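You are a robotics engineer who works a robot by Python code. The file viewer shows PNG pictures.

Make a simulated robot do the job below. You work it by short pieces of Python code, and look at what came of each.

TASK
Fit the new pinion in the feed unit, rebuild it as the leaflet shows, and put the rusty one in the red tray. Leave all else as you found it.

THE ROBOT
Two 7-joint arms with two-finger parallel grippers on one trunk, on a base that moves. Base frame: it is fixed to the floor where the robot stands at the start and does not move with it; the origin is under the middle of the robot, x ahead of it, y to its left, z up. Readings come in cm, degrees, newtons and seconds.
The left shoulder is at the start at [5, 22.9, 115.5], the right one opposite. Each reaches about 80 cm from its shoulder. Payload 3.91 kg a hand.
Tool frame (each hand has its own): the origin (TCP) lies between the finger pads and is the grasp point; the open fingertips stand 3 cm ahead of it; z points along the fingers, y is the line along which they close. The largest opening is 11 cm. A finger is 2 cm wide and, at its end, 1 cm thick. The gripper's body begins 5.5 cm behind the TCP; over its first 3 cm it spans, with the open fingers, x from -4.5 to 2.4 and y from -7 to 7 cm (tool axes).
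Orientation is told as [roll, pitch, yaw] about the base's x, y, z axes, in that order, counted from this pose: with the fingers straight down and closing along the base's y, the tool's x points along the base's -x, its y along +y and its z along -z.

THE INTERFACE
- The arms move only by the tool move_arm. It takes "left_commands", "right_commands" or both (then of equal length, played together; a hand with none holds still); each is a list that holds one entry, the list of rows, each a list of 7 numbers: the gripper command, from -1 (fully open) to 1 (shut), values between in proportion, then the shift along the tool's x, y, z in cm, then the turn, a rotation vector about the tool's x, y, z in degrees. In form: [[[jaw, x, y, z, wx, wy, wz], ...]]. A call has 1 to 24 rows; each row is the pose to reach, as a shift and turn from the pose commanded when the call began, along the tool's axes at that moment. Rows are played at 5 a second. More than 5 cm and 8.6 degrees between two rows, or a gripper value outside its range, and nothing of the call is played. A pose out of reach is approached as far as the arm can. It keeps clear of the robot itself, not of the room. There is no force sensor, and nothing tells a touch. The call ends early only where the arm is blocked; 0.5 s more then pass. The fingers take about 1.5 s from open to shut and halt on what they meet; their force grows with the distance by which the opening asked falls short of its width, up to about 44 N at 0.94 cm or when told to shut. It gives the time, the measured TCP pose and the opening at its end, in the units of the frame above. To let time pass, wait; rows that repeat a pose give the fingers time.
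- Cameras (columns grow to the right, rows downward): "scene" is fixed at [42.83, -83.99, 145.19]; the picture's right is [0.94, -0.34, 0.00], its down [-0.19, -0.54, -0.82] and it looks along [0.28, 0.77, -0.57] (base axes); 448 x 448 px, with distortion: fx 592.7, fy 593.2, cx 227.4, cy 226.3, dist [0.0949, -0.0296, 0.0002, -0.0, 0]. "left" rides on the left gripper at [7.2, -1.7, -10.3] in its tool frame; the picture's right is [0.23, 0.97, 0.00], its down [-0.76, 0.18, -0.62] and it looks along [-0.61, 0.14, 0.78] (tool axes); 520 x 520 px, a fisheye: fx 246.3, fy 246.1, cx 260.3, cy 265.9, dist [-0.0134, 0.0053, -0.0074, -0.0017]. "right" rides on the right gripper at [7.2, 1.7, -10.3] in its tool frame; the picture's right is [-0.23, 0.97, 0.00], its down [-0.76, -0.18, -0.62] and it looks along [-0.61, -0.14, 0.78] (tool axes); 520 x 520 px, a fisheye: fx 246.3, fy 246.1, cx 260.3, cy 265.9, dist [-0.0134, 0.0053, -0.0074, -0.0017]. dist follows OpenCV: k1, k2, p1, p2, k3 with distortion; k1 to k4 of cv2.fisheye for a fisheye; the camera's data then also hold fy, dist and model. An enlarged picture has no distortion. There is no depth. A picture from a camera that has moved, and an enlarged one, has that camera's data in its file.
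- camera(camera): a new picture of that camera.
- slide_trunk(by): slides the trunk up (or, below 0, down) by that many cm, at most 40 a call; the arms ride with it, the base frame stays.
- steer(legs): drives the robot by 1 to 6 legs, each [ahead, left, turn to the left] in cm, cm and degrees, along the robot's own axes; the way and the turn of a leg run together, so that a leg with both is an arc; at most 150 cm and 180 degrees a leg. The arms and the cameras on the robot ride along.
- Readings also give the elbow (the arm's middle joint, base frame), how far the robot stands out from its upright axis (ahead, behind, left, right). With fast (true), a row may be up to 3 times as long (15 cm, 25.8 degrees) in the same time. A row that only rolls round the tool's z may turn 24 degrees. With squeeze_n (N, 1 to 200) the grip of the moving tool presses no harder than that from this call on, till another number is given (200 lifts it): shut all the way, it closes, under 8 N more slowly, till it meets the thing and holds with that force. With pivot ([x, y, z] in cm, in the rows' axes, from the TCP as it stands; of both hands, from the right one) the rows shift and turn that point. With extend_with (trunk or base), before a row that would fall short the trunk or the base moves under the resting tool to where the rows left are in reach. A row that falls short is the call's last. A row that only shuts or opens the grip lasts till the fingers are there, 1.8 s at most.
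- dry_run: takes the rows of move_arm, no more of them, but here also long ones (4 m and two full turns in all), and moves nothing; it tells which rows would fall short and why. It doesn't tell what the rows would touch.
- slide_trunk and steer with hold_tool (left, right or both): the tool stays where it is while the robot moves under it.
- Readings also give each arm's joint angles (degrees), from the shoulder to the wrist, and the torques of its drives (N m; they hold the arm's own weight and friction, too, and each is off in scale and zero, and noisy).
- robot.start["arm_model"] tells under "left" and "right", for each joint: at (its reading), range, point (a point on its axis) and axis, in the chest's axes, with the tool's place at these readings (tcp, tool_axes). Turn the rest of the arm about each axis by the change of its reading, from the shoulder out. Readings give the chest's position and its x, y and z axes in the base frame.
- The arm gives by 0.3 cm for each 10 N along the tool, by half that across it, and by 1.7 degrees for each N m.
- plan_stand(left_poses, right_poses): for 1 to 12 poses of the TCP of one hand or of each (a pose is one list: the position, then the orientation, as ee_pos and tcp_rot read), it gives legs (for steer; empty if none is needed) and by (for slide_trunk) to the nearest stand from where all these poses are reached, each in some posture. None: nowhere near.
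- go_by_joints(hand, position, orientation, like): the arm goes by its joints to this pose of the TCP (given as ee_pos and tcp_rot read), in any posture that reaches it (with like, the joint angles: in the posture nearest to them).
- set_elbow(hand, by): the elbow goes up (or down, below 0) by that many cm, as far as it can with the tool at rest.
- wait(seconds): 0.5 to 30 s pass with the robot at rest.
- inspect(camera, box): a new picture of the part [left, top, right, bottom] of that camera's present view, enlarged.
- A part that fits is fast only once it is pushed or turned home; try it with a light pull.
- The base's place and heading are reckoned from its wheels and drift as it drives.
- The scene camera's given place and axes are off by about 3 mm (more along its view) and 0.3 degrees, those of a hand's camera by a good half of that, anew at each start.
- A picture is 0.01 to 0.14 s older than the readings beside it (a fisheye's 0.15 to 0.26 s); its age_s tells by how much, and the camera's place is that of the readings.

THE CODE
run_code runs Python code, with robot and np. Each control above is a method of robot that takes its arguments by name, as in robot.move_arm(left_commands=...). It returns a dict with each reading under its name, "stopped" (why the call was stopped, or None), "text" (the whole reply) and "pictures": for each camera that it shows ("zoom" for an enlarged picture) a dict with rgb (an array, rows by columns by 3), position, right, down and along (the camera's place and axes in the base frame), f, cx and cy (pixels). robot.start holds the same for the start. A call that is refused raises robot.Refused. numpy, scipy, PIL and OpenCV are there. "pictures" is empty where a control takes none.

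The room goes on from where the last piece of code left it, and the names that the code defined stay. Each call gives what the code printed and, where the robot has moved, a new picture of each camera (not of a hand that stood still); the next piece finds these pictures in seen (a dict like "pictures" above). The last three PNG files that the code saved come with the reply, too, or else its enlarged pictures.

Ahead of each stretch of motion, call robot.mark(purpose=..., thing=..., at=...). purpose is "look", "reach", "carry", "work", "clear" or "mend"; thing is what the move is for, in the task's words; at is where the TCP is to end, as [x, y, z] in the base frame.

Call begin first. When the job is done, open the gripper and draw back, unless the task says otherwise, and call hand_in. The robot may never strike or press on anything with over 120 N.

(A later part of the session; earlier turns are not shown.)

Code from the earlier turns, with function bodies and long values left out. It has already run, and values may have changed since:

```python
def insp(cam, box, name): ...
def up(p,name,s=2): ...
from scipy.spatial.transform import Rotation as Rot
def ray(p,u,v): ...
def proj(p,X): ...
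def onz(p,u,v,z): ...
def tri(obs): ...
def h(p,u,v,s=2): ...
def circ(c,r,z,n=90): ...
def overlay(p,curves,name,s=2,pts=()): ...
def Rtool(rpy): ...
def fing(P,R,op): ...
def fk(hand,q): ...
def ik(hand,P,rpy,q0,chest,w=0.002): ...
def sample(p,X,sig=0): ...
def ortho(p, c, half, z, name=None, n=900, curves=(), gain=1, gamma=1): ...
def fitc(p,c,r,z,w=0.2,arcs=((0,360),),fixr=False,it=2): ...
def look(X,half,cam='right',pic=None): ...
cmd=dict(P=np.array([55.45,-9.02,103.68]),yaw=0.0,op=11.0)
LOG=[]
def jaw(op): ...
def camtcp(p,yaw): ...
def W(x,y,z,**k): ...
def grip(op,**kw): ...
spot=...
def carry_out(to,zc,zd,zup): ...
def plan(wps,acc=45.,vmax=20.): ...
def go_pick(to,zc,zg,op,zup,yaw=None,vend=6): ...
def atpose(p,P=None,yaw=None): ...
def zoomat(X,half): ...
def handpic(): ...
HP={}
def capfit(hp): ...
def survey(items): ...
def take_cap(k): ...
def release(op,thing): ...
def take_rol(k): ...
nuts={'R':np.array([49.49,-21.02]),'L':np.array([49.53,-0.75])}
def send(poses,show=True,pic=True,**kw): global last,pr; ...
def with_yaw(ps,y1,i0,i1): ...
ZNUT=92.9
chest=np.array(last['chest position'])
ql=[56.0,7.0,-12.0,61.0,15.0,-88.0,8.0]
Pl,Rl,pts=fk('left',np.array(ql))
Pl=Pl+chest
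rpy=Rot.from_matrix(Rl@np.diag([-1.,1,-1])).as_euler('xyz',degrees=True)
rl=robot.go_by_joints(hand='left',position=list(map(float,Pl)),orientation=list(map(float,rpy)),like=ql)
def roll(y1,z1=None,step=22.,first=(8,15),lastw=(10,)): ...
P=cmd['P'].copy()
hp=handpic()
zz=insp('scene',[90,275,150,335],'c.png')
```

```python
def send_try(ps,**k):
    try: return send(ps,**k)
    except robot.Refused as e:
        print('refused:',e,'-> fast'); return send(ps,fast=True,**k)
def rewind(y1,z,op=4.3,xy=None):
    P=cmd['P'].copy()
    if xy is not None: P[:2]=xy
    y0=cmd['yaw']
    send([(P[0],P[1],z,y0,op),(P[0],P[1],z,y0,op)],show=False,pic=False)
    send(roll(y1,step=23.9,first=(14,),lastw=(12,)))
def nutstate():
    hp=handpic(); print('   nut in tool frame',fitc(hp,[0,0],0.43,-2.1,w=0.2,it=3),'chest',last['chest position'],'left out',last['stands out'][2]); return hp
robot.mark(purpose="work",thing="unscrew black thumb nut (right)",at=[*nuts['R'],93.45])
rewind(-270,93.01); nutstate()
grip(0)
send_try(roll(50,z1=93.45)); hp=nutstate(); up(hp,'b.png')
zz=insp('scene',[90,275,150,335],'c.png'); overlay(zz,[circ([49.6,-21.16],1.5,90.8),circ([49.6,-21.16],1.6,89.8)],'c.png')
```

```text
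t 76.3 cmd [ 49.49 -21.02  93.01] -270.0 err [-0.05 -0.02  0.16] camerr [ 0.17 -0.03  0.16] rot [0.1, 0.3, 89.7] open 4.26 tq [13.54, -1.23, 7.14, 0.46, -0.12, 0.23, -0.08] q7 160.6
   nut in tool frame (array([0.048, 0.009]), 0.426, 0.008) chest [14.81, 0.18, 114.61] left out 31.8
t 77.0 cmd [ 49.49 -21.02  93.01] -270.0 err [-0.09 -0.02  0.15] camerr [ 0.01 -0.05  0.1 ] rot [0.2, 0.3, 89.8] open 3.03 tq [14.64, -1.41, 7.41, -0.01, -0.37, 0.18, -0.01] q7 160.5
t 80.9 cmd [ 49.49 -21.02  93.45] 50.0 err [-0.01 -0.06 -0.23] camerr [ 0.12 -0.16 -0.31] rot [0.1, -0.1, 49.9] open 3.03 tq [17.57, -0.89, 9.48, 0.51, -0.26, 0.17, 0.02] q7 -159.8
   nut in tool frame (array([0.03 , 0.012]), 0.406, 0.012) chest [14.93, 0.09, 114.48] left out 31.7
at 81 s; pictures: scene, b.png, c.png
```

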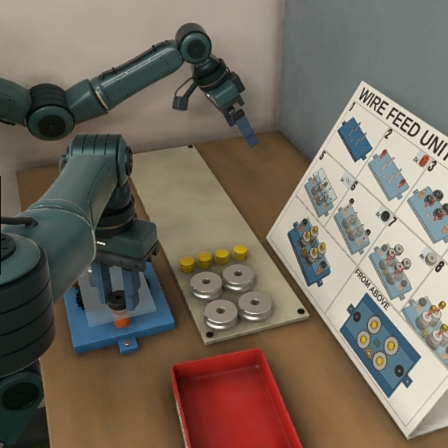

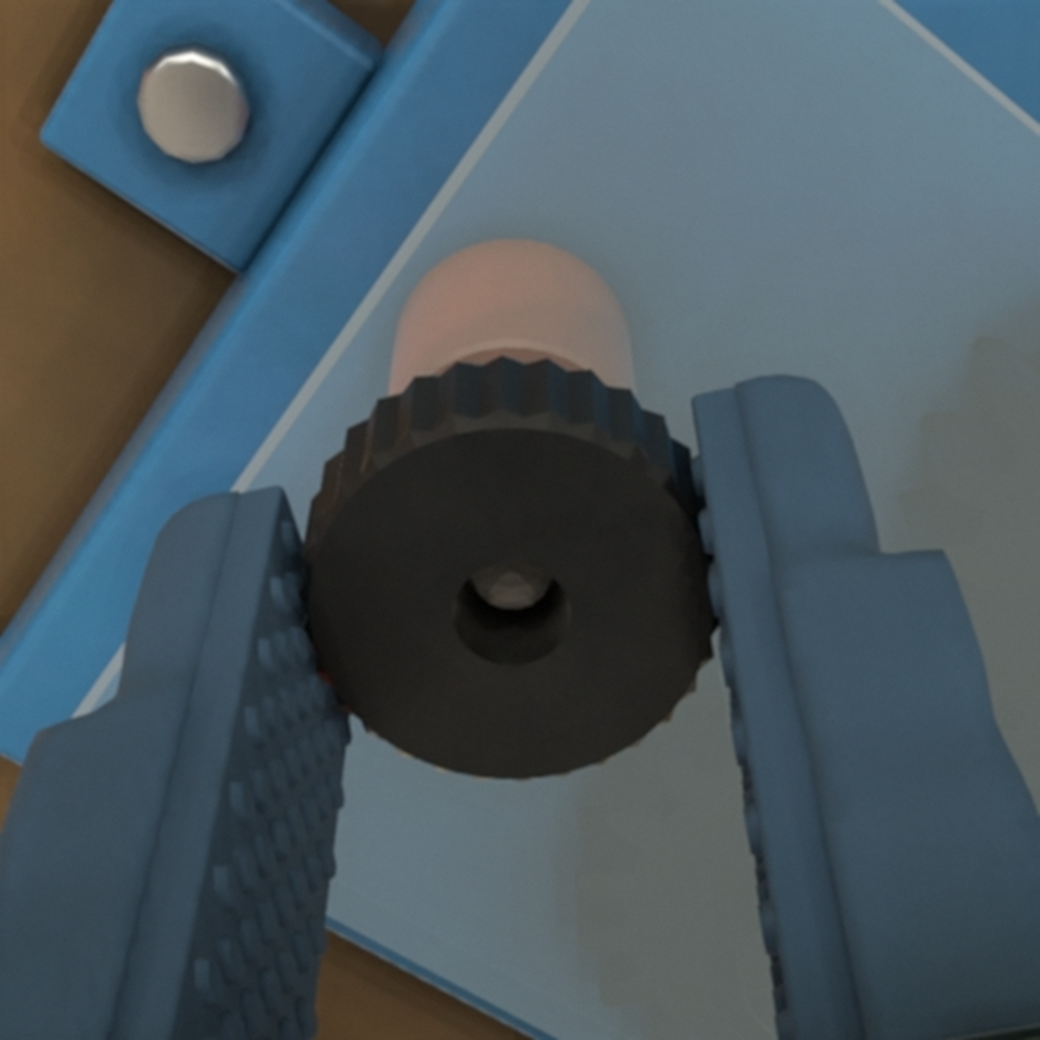

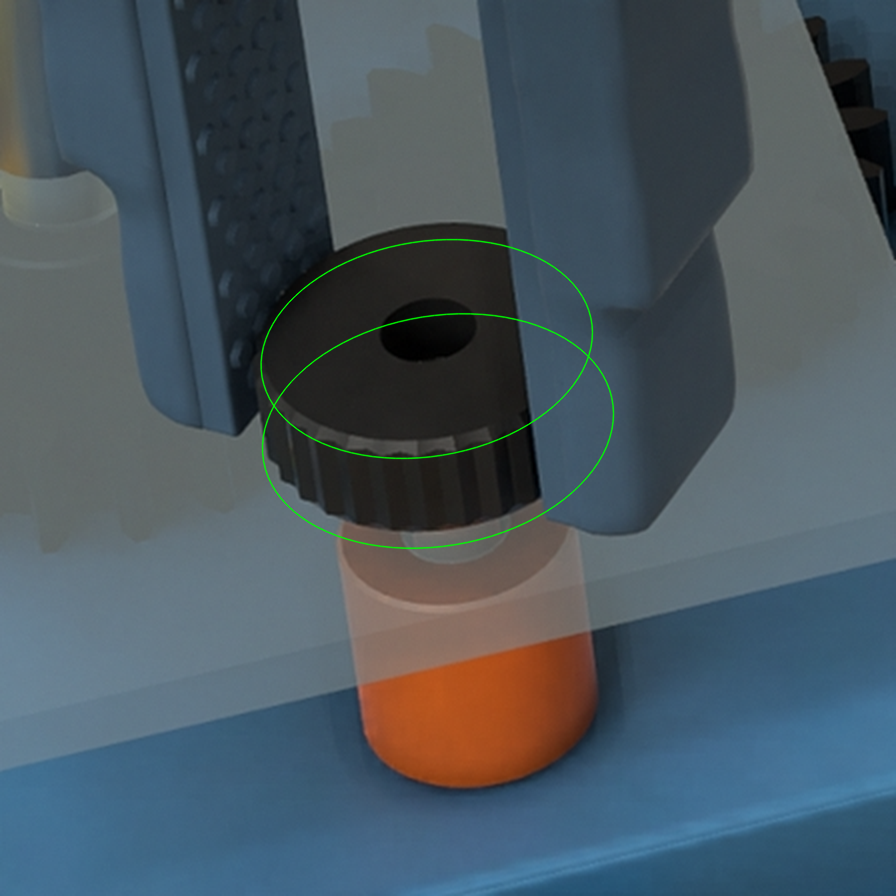

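```python
def unscrew(k,n0,nmax,ya,yb,zbase=92.9):
    for n in range(n0,nmax):
        zs_=zbase-0.05+0.112*n
        robot.mark(purpose="work",thing="unscrew black thumb nut",at=[*nuts[k],zs_+0.5])
        rewind(ya,zs_)
        grip(0,show=False)
        send(roll(yb,z1=zs_+0.52)); hp=nutstate()
        e=(LOG[-1][3][2]+LOG[-1][4][2])/2
        print('stroke',n+1,'z err',round(e,2))
        if e>-0.12: return n+1,hp
    return None,hp
res,hp=unscrew('R',2,4,-270,50); print(res); up(hp,'b.png')
zz=insp('scene',[90,275,150,335],'c.png'); overlay(zz,[circ([49.6,-21.16],1.5,90.8),circ([49.6,-21.16],1.6,89.8)],'c.png')
```

```text
t 85.1 cmd [ 49.49 -21.02  93.07] -270.0 err [-0.03  0.03  0.01] camerr [-0.05  0.03  0.04] rot [-0.3, 0.1, 89.9] open 4.33 tq [13.69, -1.14, 7.16, 0.19, -0.11, 0.22, -0.06] q7 160.5
t 89.4 cmd [ 49.49 -21.02  93.59] 50.0 err [-0.03 -0.03 -0.38] camerr [-0.01 -0.03 -0.33] rot [0.0, 0.2, 50.1] open 3.03 tq [18.53, -1.32, 11.32, -0.05, -0.27, 0.41, -0.1] q7 -159.8
   nut in tool frame (array([0.067, 0.004]), 0.431, 0.004) chest [15.03, 0.12, 114.25] left out 31.7
stroke 3 z err -0.36
t 93.9 cmd [ 49.49 -21.02  93.19] -270.0 err [ 0.06 -0.14 -0.04] camerr [ 0.07 -0.12  0.02] rot [0.1, -0.2, 89.7] open 4.32 tq [13.55, -0.5, 7.53, 0.5, -0.1, 0.18, -0.01] q7 160.1
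t 98.4 cmd [ 49.49 -21.02  93.71] 50.0 err [ 0.14 -0.06 -0.45] camerr [ 0.06 -0.01 -0.4 ] rot [0.1, 0.1, 50.0] open 3.08 tq [17.2, -1.7, 10.33, 0.35, -0.13, -0.38, -0.08] q7 -160.0
   nut in tool frame (array([0.058, 0.01 ]), 0.43, 0.003) chest [15.04, 0.05, 114.38] left out 31.7
stroke 4 z err -0.42
None
at 98 s; pictures: scene, b.png, c.png
```

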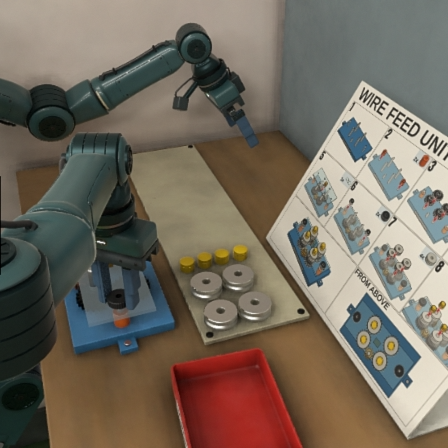

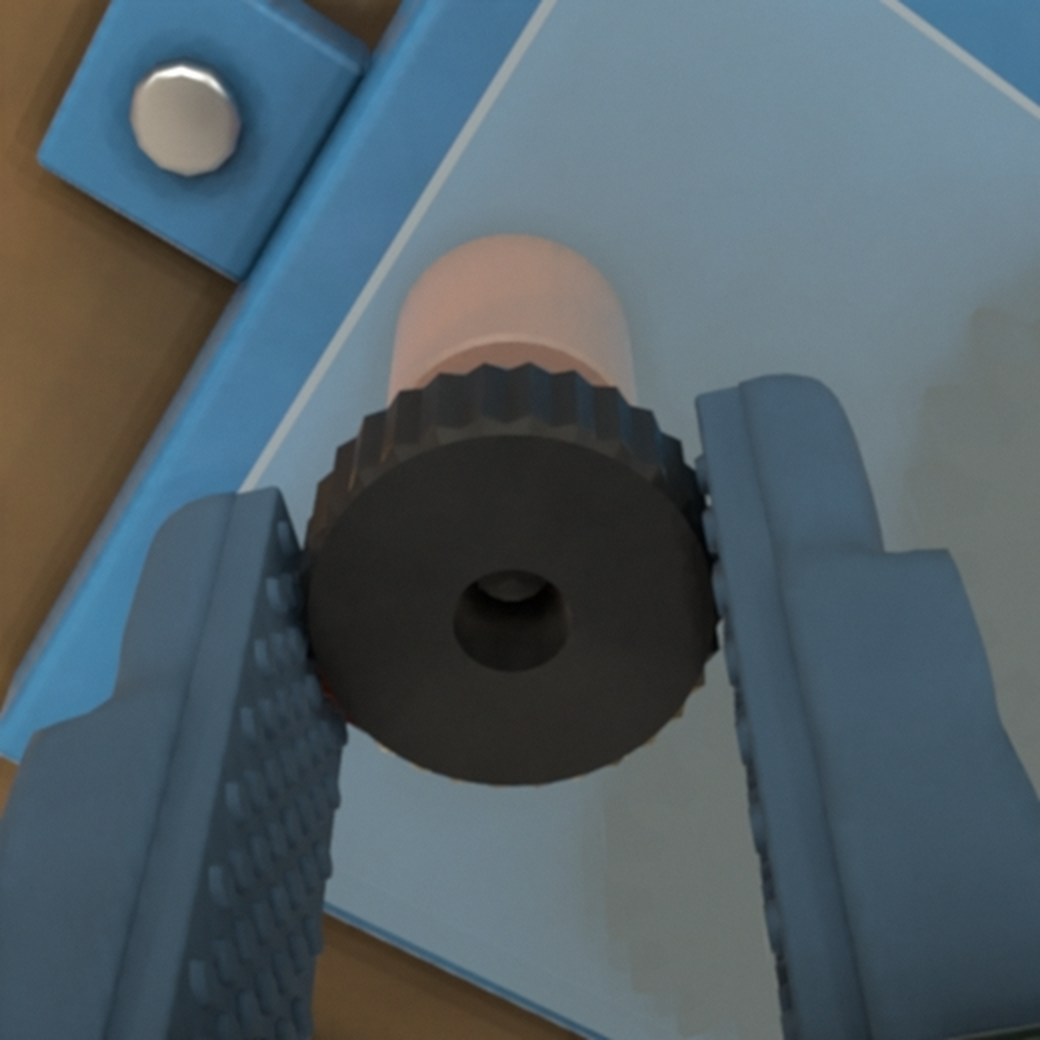

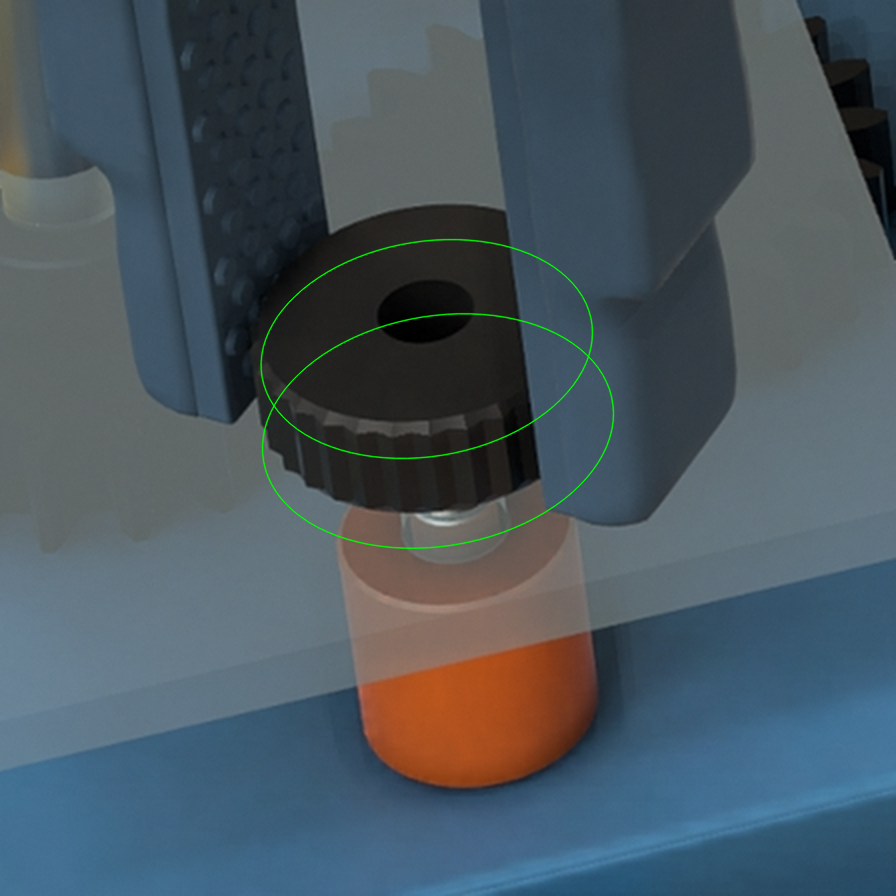

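```python
res,hp=unscrew('R',4,7,-270,50); print(res); up(hp,'b.png')
zz=insp('scene',[90,275,150,335],'c.png'); overlay(zz,[circ([49.6,-21.16],1.5,90.8),circ([49.6,-21.16],1.6,89.8)],'c.png')
```

```text
t 102.6 cmd [ 49.49 -21.02  93.3 ] -270.0 err [ 0.05 -0.04  0.04] camerr [-0.04 -0.09  0.01] rot [-0.4, 0.2, 89.9] open 4.27 tq [14.11, -0.43, 7.15, 0.87, -0.14, 0.15, -0.08] q7 160.3
t 106.9 cmd [ 49.49 -21.02  93.82] 50.0 err [-0.02 -0.01  0.  ] camerr [ 0.15 -0.06  0.  ] rot [0.0, 0.1, 50.1] open 3.03 tq [13.95, -1.46, 7.31, 0.54, -0.29, 0.2, 0.01] q7 -159.9
   nut in tool frame (array([0.029, 0.01 ]), 0.43, 0.002) chest [14.89, 0.05, 114.11] left out 31.8
stroke 5 z err 0.0
5
at 107 s; pictures: scene, right, b.png, c.png
```

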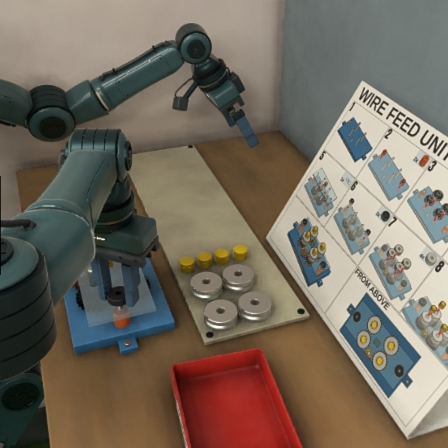

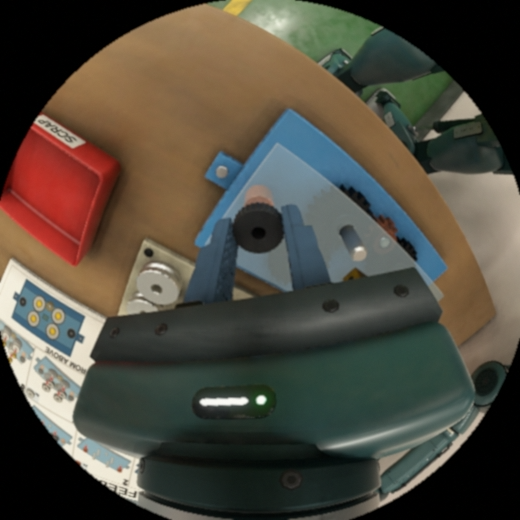

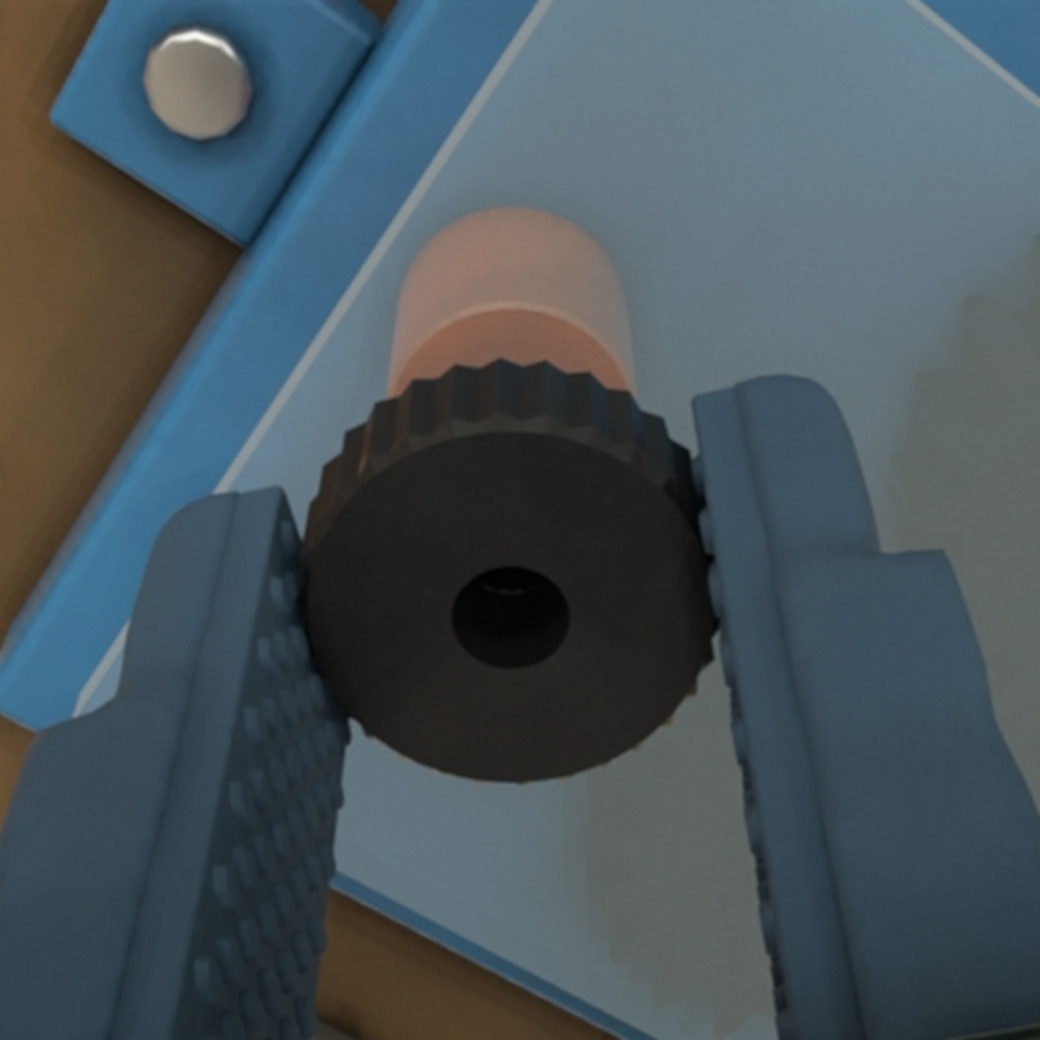

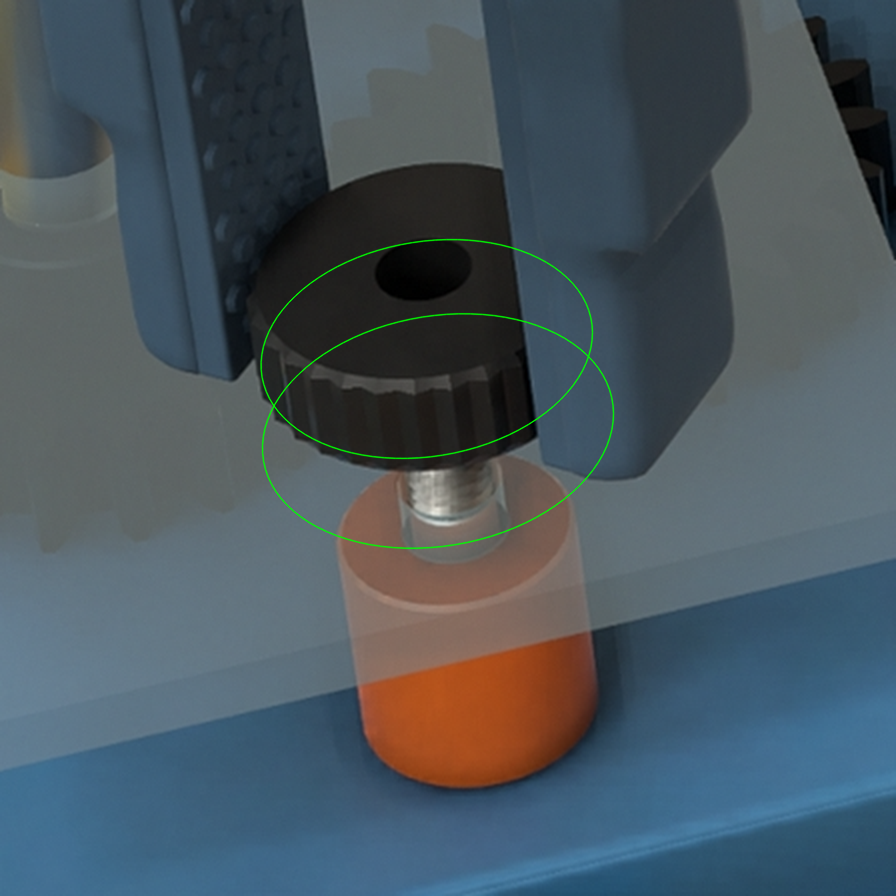

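```python
HP['nutRfree']=hp
s=spot['nutR']; P=cmd['P']
robot.mark(purpose="carry",thing="black thumb nut (right) to the mat",at=[*s,89.2])
send(plan([W(P[0],P[1],95.8,r=(0.8,3),v=6),W(*s,95.0,r=(6,3),yaw=0),W(*s,90.0,v=12),W(*s,89.2,v=3)]))
hp=handpic(); up(hp,'b.png'); print(fitc(hp,[0,0],0.43,-2.1,w=0.2,it=3))
zz=look([*s,86.3],3,cam='scene'); overlay(zz,[circ(s,1.6,85.5)],'c.png')
```

```text
t 109.8 cmd [ 72.6 -23.8  89.2] 0.0 err [-0.04 -0.07  0.11] camerr [ 0.11 -0.01  0.05] rot [0.0, -0.1, 0.0] open 3.03 tq [23.27, -0.48, 7.54, 0.01, -0.21, 0.14, -0.06] q7 -146.9
(array([0.029, 0.018]), 0.43, 0.006)
at 110 s; pictures: scene, right, b.png, c.png
```

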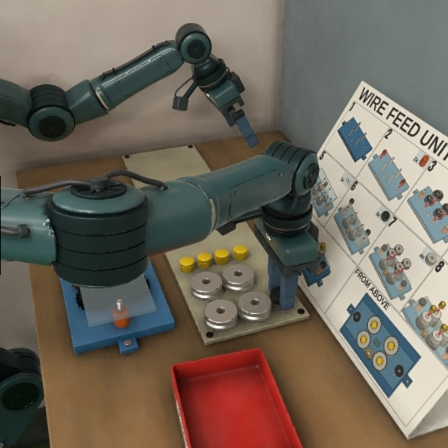

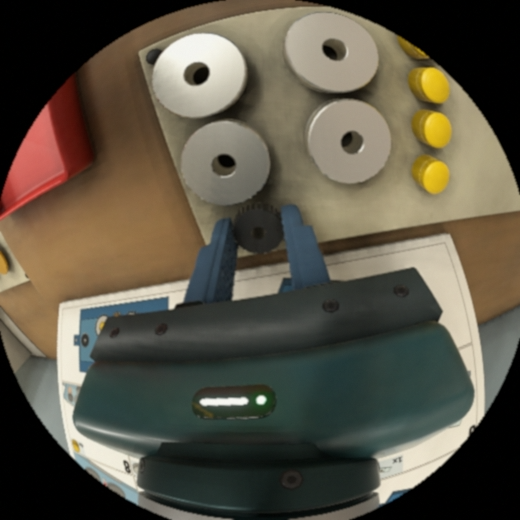

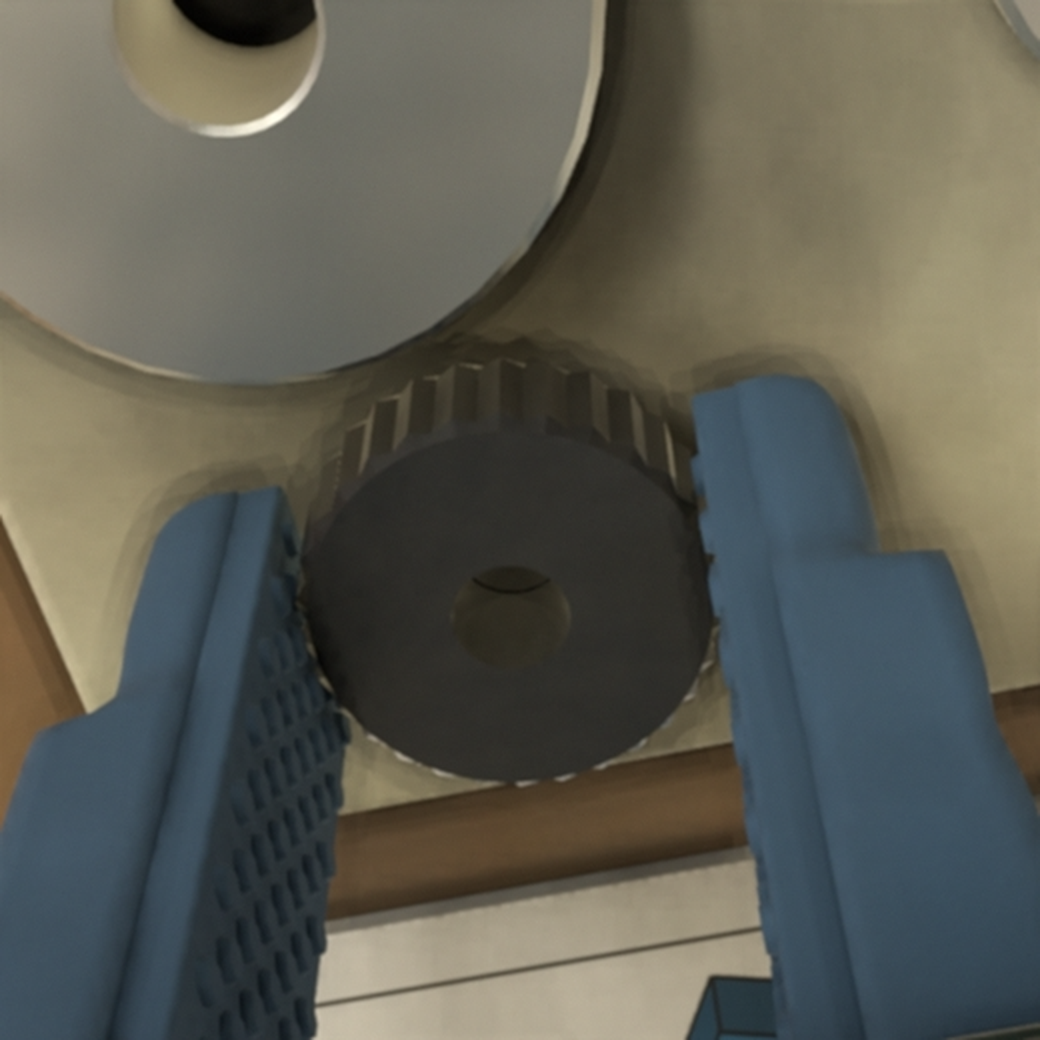

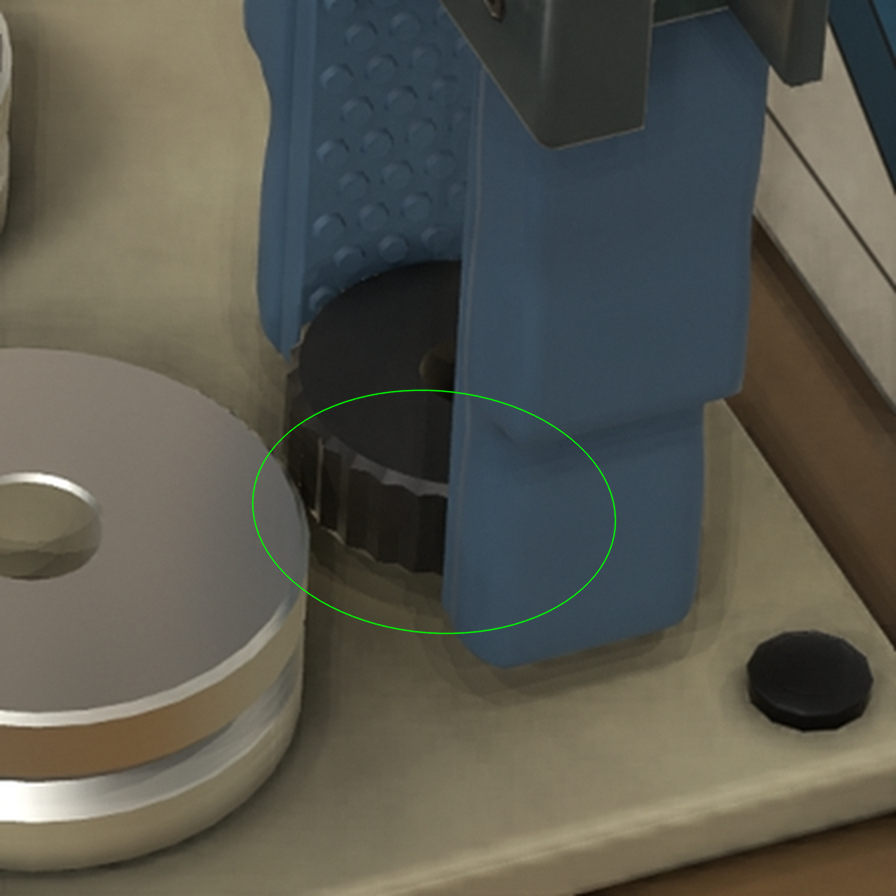

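```python
robot.mark(purpose="carry",thing="black thumb nut (right) to the mat",at=[*s,88.8])
send([(*s,89.0,0,0),(*s,88.8,0,0)])
hp=handpic(); up(hp,'b.png'); print(fitc(hp,[0,0],0.43,-2.1,w=0.2,it=3))
zz=look([*s,86.3],3,cam='scene'); overlay(zz,[circ(s,1.6,85.5)],'c.png')
```

```text
t 110.4 cmd [ 72.6 -23.8  88.8] 0 err [-0.05 -0.06  0.5 ] camerr [0.   0.   0.33] rot [-0.1, -0.2, 0.0] open 3.03 tq [17.45, -1.16, 5.48, -0.23, -0.3, -0.22, -0.07] q7 -146.9
(array([0.028, 0.017]), 0.431, 0.006)
at 110 s; pictures: scene, b.png, c.png
```

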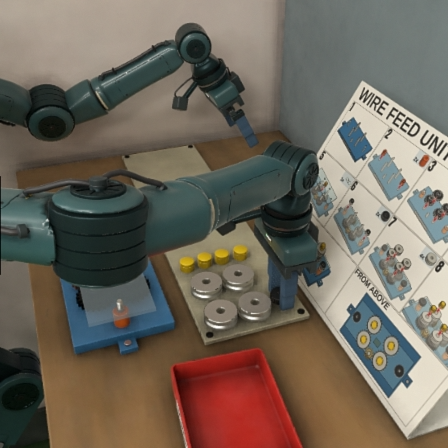

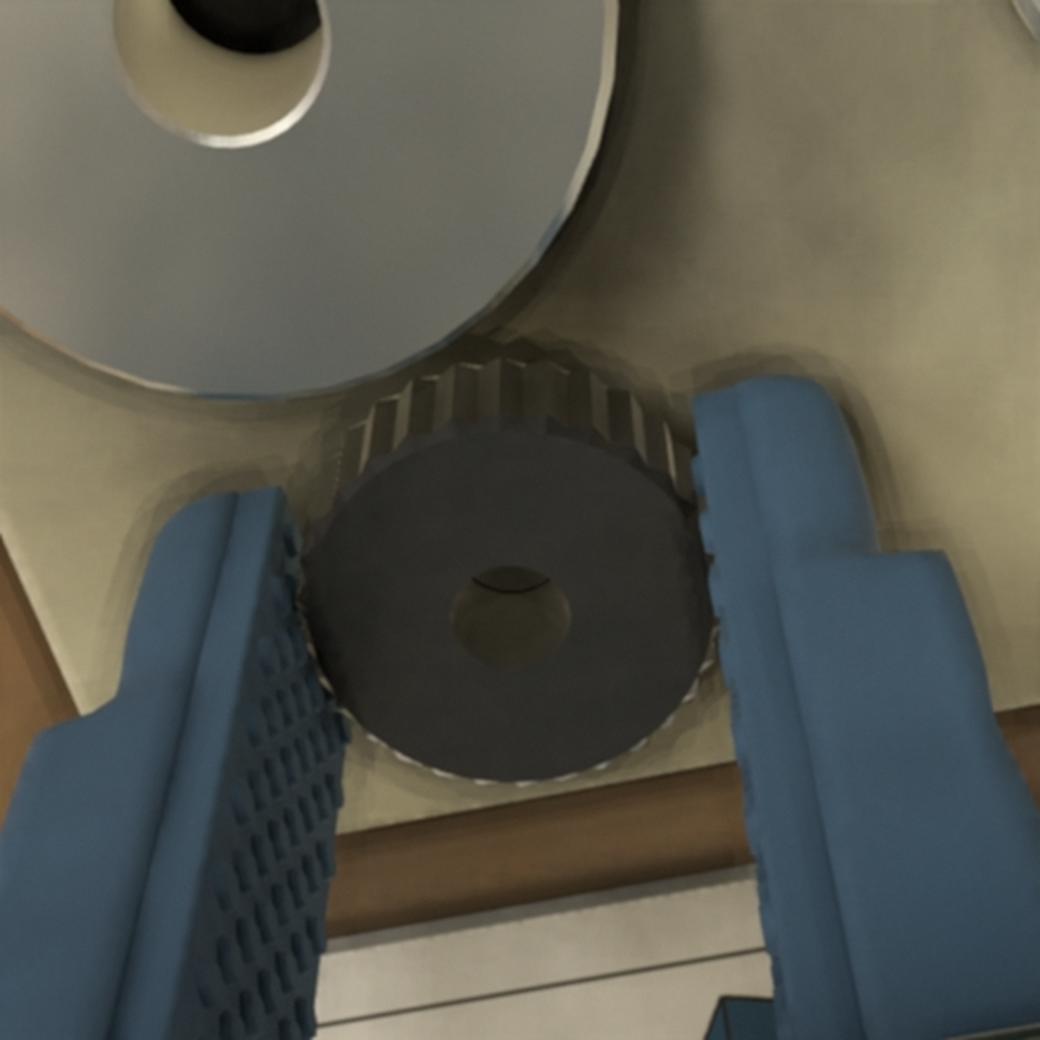

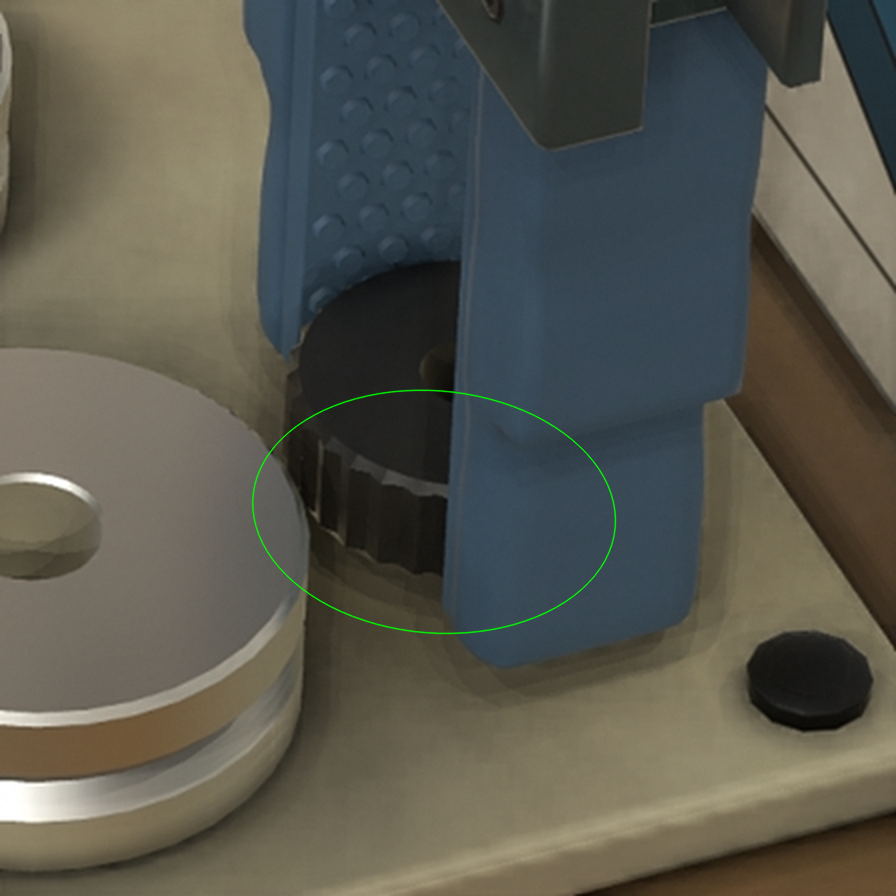

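```python
ZNUTM=89.25
robot.mark(purpose="clear",thing="black thumb nut on the mat",at=[*s,ZNUTM])
send([(*s,ZNUTM,0,0),(*s,ZNUTM,0,4.3),(*s,ZNUTM,0,4.3),(*s,ZNUTM,0,4.3)])
HP['nutRmat']=hp=handpic(); print(fitc(hp,[0,0],0.43,-2.1,w=0.2,it=3)); up(hp,'b.png')
c=nuts['L']; P=cmd['P']
ps=plan([W(P[0],P[1],96.7,r=(4,5),v=12),W(*c,96.7,r=(3,1.0),op=4.6,v=15),W(*c,ZNUT,v=5)])
ps=with_yaw(ps,-245,2,len(ps)-2); print(np.round(ps,1)[:,3])
robot.mark(purpose="reach",thing="black thumb nut (left)",at=[*c,ZNUT])
send(ps,fast=True)
hp=nutstate(); overlay(hp,[circ([0,0],0.43,-2.1),circ([0,0],1.5,-2.1)],'a.png'); print(last['text'])
```

```text
t 111.5 cmd [ 72.6  -23.8   89.25] 0 err [ 0.05 -0.1   0.05] camerr [ 0.06 -0.06  0.03] rot [-0.1, -0.2, 0.0] open 4.31 tq [22.77, -0.44, 7.73, -0.02, -0.2, 0.17, -0.07] q7 -146.8
(array([0.014, 0.077]), 0.426, 0.007)
[   0.     0.   -10.3  -29.   -47.7  -66.4  -85.1 -103.8 -122.5 -141.2
 -159.9 -178.6 -197.3 -216.  -234.7 -245.  -245.  -245. ]
t 115.6 cmd [49.53 -0.75 92.9 ] -245.0 err [ 0.09 -0.1   0.05] camerr [ 0.04 -0.09  0.09] rot [-0.2, 0.0, 114.8] open 4.54 tq [17.65, 1.64, 7.13, -0.17, -0.26, 0.16, -0.07] q7 158.4
   nut in tool frame (array([0.002, 0.057]), 0.275, 0.009) chest [14.97, 0.15, 114.36] left out 31.8
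clock: 115.6
left_ee_pos: [83.01, 22.08, 93.06]
left_tcp_rot: [-3.6, -27.1, 1.4]
left_opening: 11.01
left_joint angles: [56.1, 7.0, -12.2, 60.9, 14.9, -88.2, 8.3]
left_joint torques: [16.63, 1.12, 0.13, 5.03, -0.12, 0.38, -0.03]
left_elbow: [46.68, 26.33, 99.18]
right_ee_pos: [49.62, -0.85, 92.95]
right_tcp_rot: [-0.2, 0.0, 114.8]
right_opening: 4.54
right_joint angles: [108.3, 14.3, -112.6, 113.0, -79.9, 67.0, 158.4]
right_joint torques: [17.65, 1.64, 7.13, -0.17, -0.26, 0.16, -0.07]
right_elbow: [48.9, -28.77, 123.28]
right joints allow a turn about the tool's z of: [50.0, -330.0]
trunk travel left (down, up): [-36.4, 13.9]
robot x, y, heading: [14.83, 0.01, -0.0]
stands out: [70.3, 29.5, 31.8, 34.9]
chest position: [14.97, 0.15, 114.36]
chest axes: [[1.0, -0.0004, 0.0], [0.0004, 1.0, -0.0001], [0.0, 0.0001, 1.0]]
at 116 s; pictures: scene, right, b.png, a.png
```

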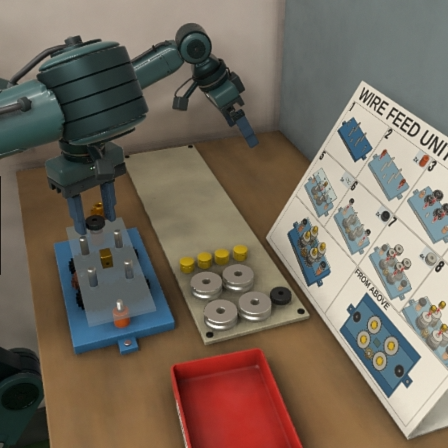

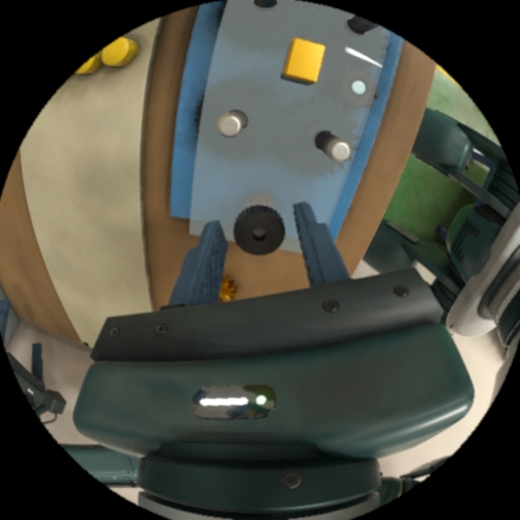

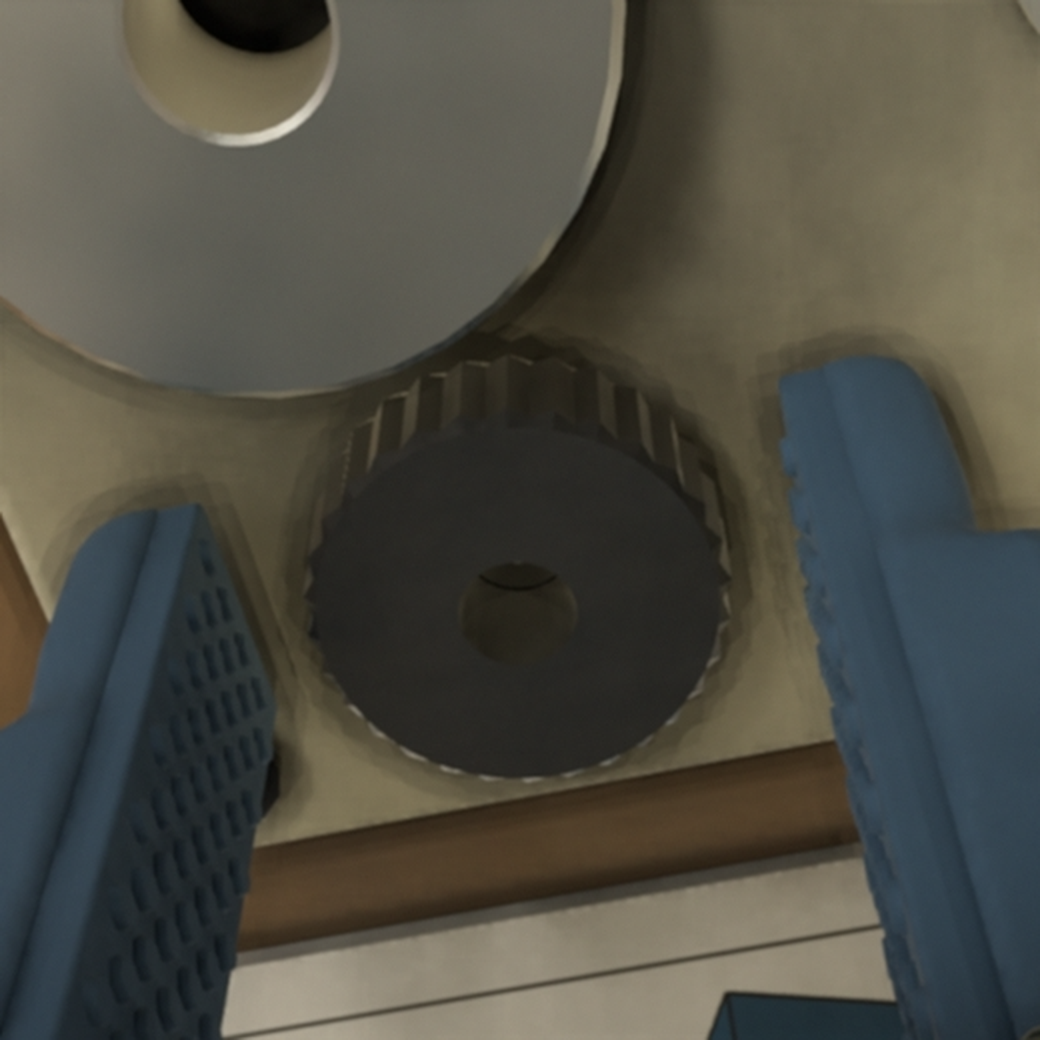

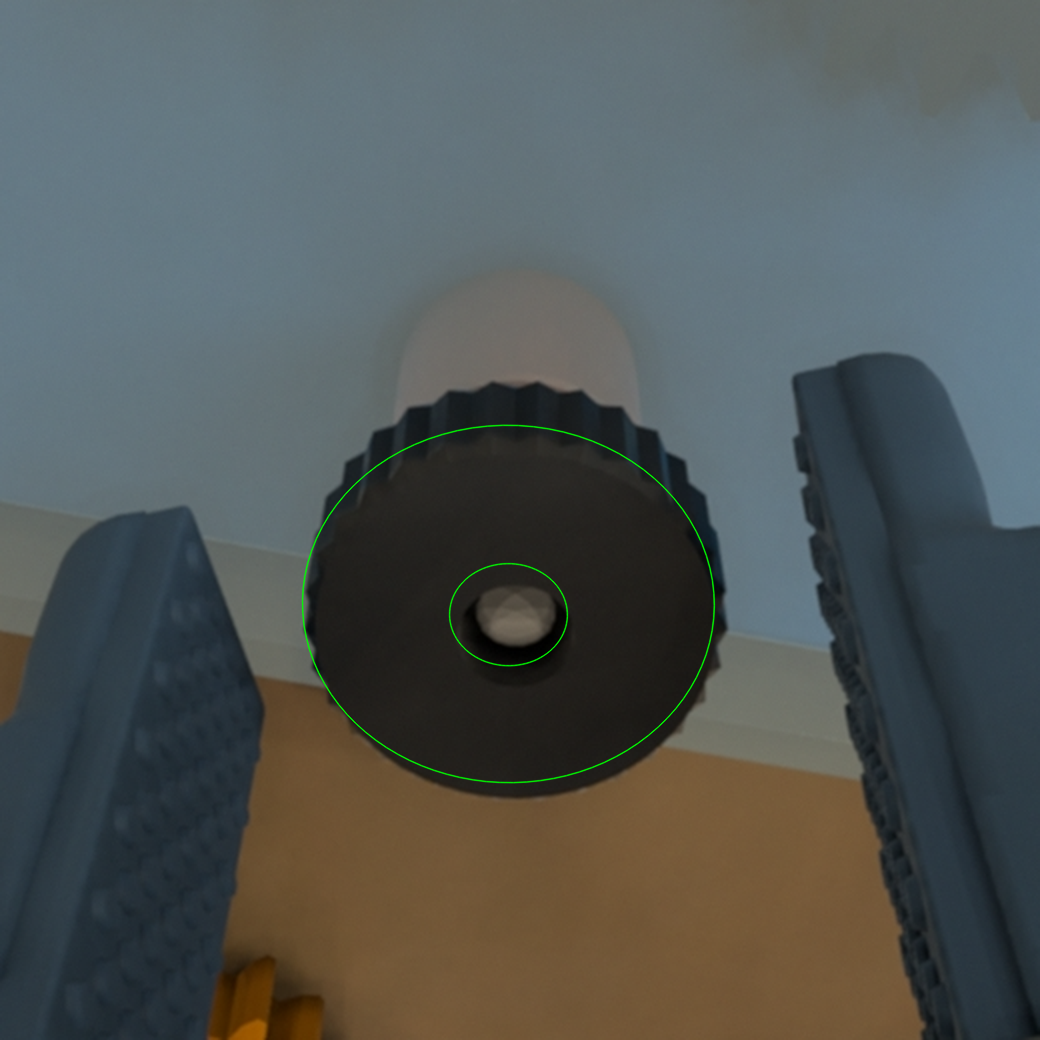

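```python
def nutfit(hp,z=-2.1):
    # outline of the black top face (far half) as a robust start, then the bore
    a=fitc(hp,[0.05,0],1.5,z,w=0.3,arcs=((-50,50),),fixr=True,it=3)
    b=fitc(hp,a[0],0.43,z,w=0.07,fixr=True,it=2)
    return a[0],b[0]
def nutstate():
    hp=handpic(); print('   nut in tool frame',nutfit(hp),'chest',last['chest position'],'left out',last['stands out'][2]); return hp
print(nutfit(hp),nutfit(HP['nutRfree']))
nuts['L']=c=np.array([49.47,-0.64])
robot.mark(purpose="work",thing="unscrew black thumb nut (left)",at=[*c,ZNUT])
send([(*c,ZNUT,-245,4.6),(*c,ZNUT,-245,0)]); HP['nutL1']=nutstate()
send(roll(75,z1=ZNUT+0.11)); hp=nutstate()
up(hp,'b.png')
```

```text
(array([0.154, 0.014]), array([0.19 , 0.012])) (array([0.001, 0.016]), array([0.028, 0.01 ]))
t 116.3 cmd [49.47 -0.64 92.9 ] -245 err [ 0.04 -0.05  0.16] camerr [ 0.07 -0.17  0.07] rot [-0.2, 0.0, 114.8] open 3.05 tq [17.73, 0.95, 7.57, -0.17, -0.29, 0.09, 0.0] q7 158.6
   nut in tool frame (array([0.019, 0.025]), array([0.053, 0.015])) chest [14.98, 0.14, 114.36] left out 31.8
t 120.1 cmd [49.47 -0.64 93.01] 75.0 err [ 0.05 -0.09  0.13] camerr [-0.01 -0.09  0.01] rot [-0.2, -0.1, 74.9] open 3.05 tq [17.2, 0.35, 8.33, 0.04, -0.18, 0.22, -0.08] q7 -160.2
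   nut in tool frame (array([0.02 , 0.021]), array([0.053, 0.015])) chest [14.91, 0.02, 114.7] left out 31.8
at 120 s; pictures: scene, right, b.png
```

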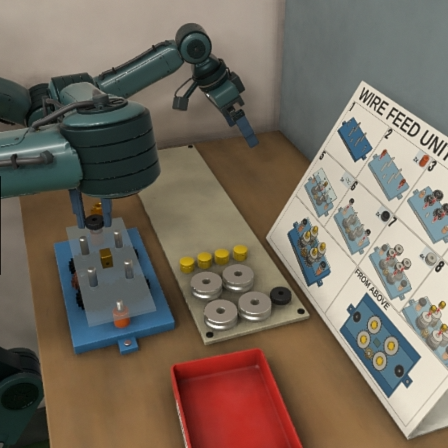

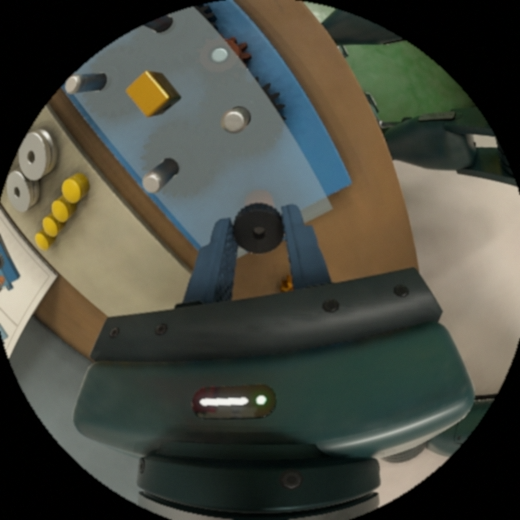

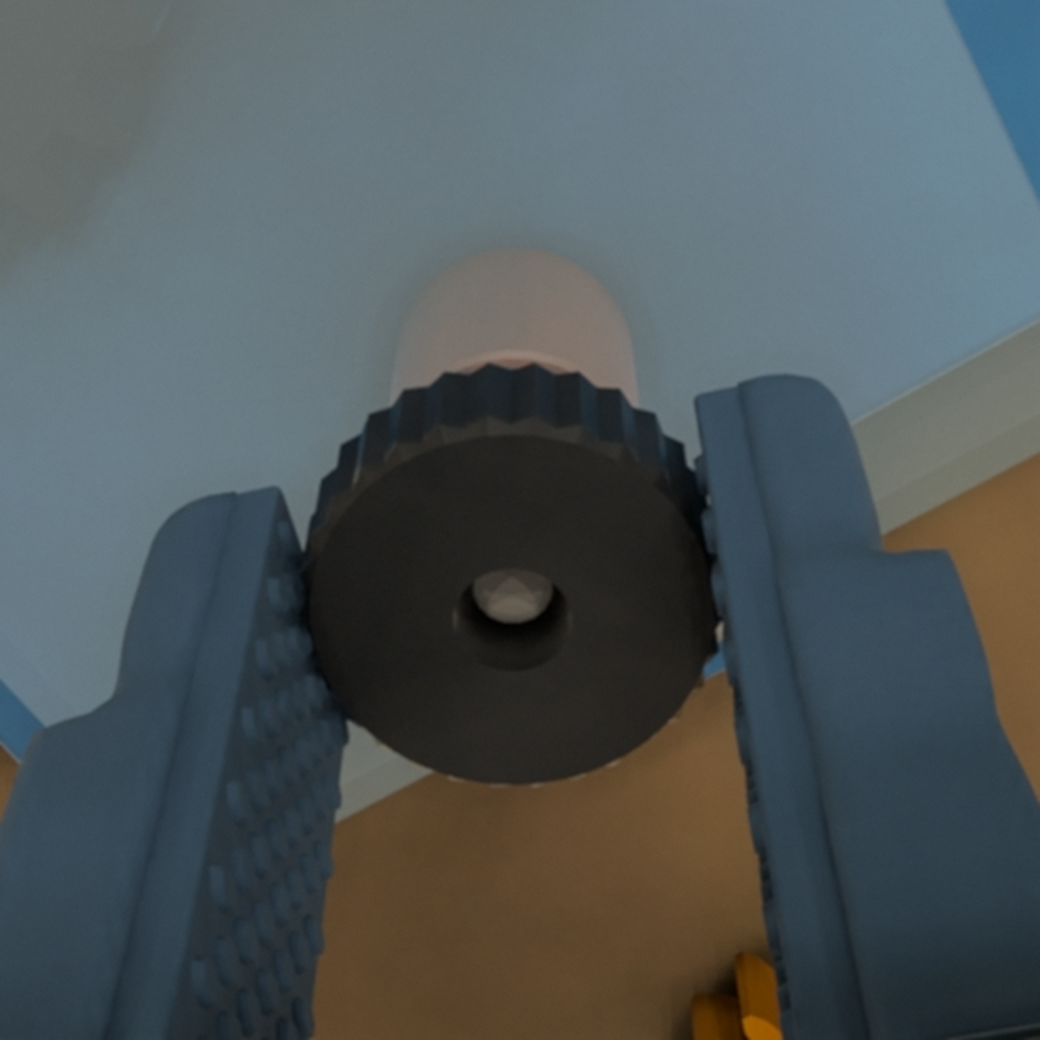

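```python
for n in (1,2):
    zs_=92.87+0.112*n
    rewind(-245,zs_); grip(0,show=False); send(roll(75,z1=zs_+0.14)); nutstate()
res,hp=unscrew('L',3,6,-245,75); print(res); up(hp,'b.png')
zz=look([49.63,-0.86,90.5],3,cam='scene'); overlay(zz,[circ([49.63,-0.86],1.5,90.8),circ([49.63,-0.86],1.6,89.8)],'c.png')
```

```text
t 124.2 cmd [49.47 -0.64 92.98] -245.0 err [ 0.06 -0.04  0.11] camerr [ 0.13 -0.07  0.08] rot [-0.2, -0.1, 114.6] open 4.25 tq [17.47, -0.05, 7.02, -0.8, -0.13, 0.09, -0.05] q7 158.6
t 128.7 cmd [49.47 -0.64 93.12] 75.0 err [ 0.23 -0.1   0.02] camerr [0.02 0.03 0.06] rot [-0.3, 0.0, 75.1] open 3.03 tq [17.43, -0.24, 9.0, 1.16, 0.32, 0.04, -0.09] q7 -160.2
   nut in tool frame (array([0.019, 0.012]), array([0.043, 0.001])) chest [14.96, 0.01, 114.3] left out 31.7
t 132.8 cmd [49.47 -0.64 93.09] -245.0 err [ 0.12 -0.06  0.18] camerr [0.09 0.02 0.14] rot [-0.2, -0.1, 114.8] open 4.29 tq [18.06, 0.94, 7.63, -0.67, -0.13, 0.19, -0.1] q7 158.5
t 137.4 cmd [49.47 -0.64 93.23] 75.0 err [ 0.08 -0.04  0.2 ] camerr [ 0.17 -0.09 -0.  ] rot [-0.2, -0.1, 75.0] open 3.0 tq [16.02, 0.03, 7.34, 0.02, -0.06, 0.04, -0.06] q7 -160.4
   nut in tool frame (array([-0.043,  0.023]), array([-0.007,  0.016])) chest [14.99, 0.08, 114.14] left out 31.8
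t 141.6 cmd [49.47 -0.64 93.19] -245.0 err [ 0.14 -0.1   0.04] camerr [ 0.09 -0.06 -0.05] rot [-0.2, -0.1, 114.8] open 4.28 tq [16.97, 0.82, 7.79, -0.78, -0.17, 0.25, -0.11] q7 158.5
t 145.9 cmd [49.47 -0.64 93.71] 75.0 err [ 0.01 -0.05 -0.31] camerr [ 0.14  0.   -0.57] rot [-0.2, -0.1, 75.0] open 3.05 tq [23.61, 1.05, 12.32, -0.04, -0.31, 0.21, -0.02] q7 -160.3
   nut in tool frame (array([0.054, 0.007]), array([0.075, 0.003])) chest [14.98, -0.04, 114.54] left out 31.8
stroke 4 z err -0.44
t 150.3 cmd [49.47 -0.64 93.3 ] -245.0 err [ 0.04  0.05 -0.01] camerr [ 0.15 -0.12  0.  ] rot [0.0, -0.1, 114.7] open 4.26 tq [18.15, 0.16, 7.18, -0.51, -0.13, 0.14, -0.05] q7 158.8
t 154.8 cmd [49.47 -0.64 93.82] 75.0 err [0.17 0.09 0.03] camerr [ 0.04 -0.09 -0.07] rot [0.1, -0.1, 74.9] open 3.05 tq [17.3, 0.49, 7.95, 0.24, -0.23, 0.2, -0.05] q7 -160.7
   nut in tool frame (array([0.02 , 0.016]), array([0.05, 0.01])) chest [14.89, 0.1, 114.4] left out 31.8
stroke 5 z err -0.02
5
at 155 s; pictures: scene, right, b.png, c.png
```

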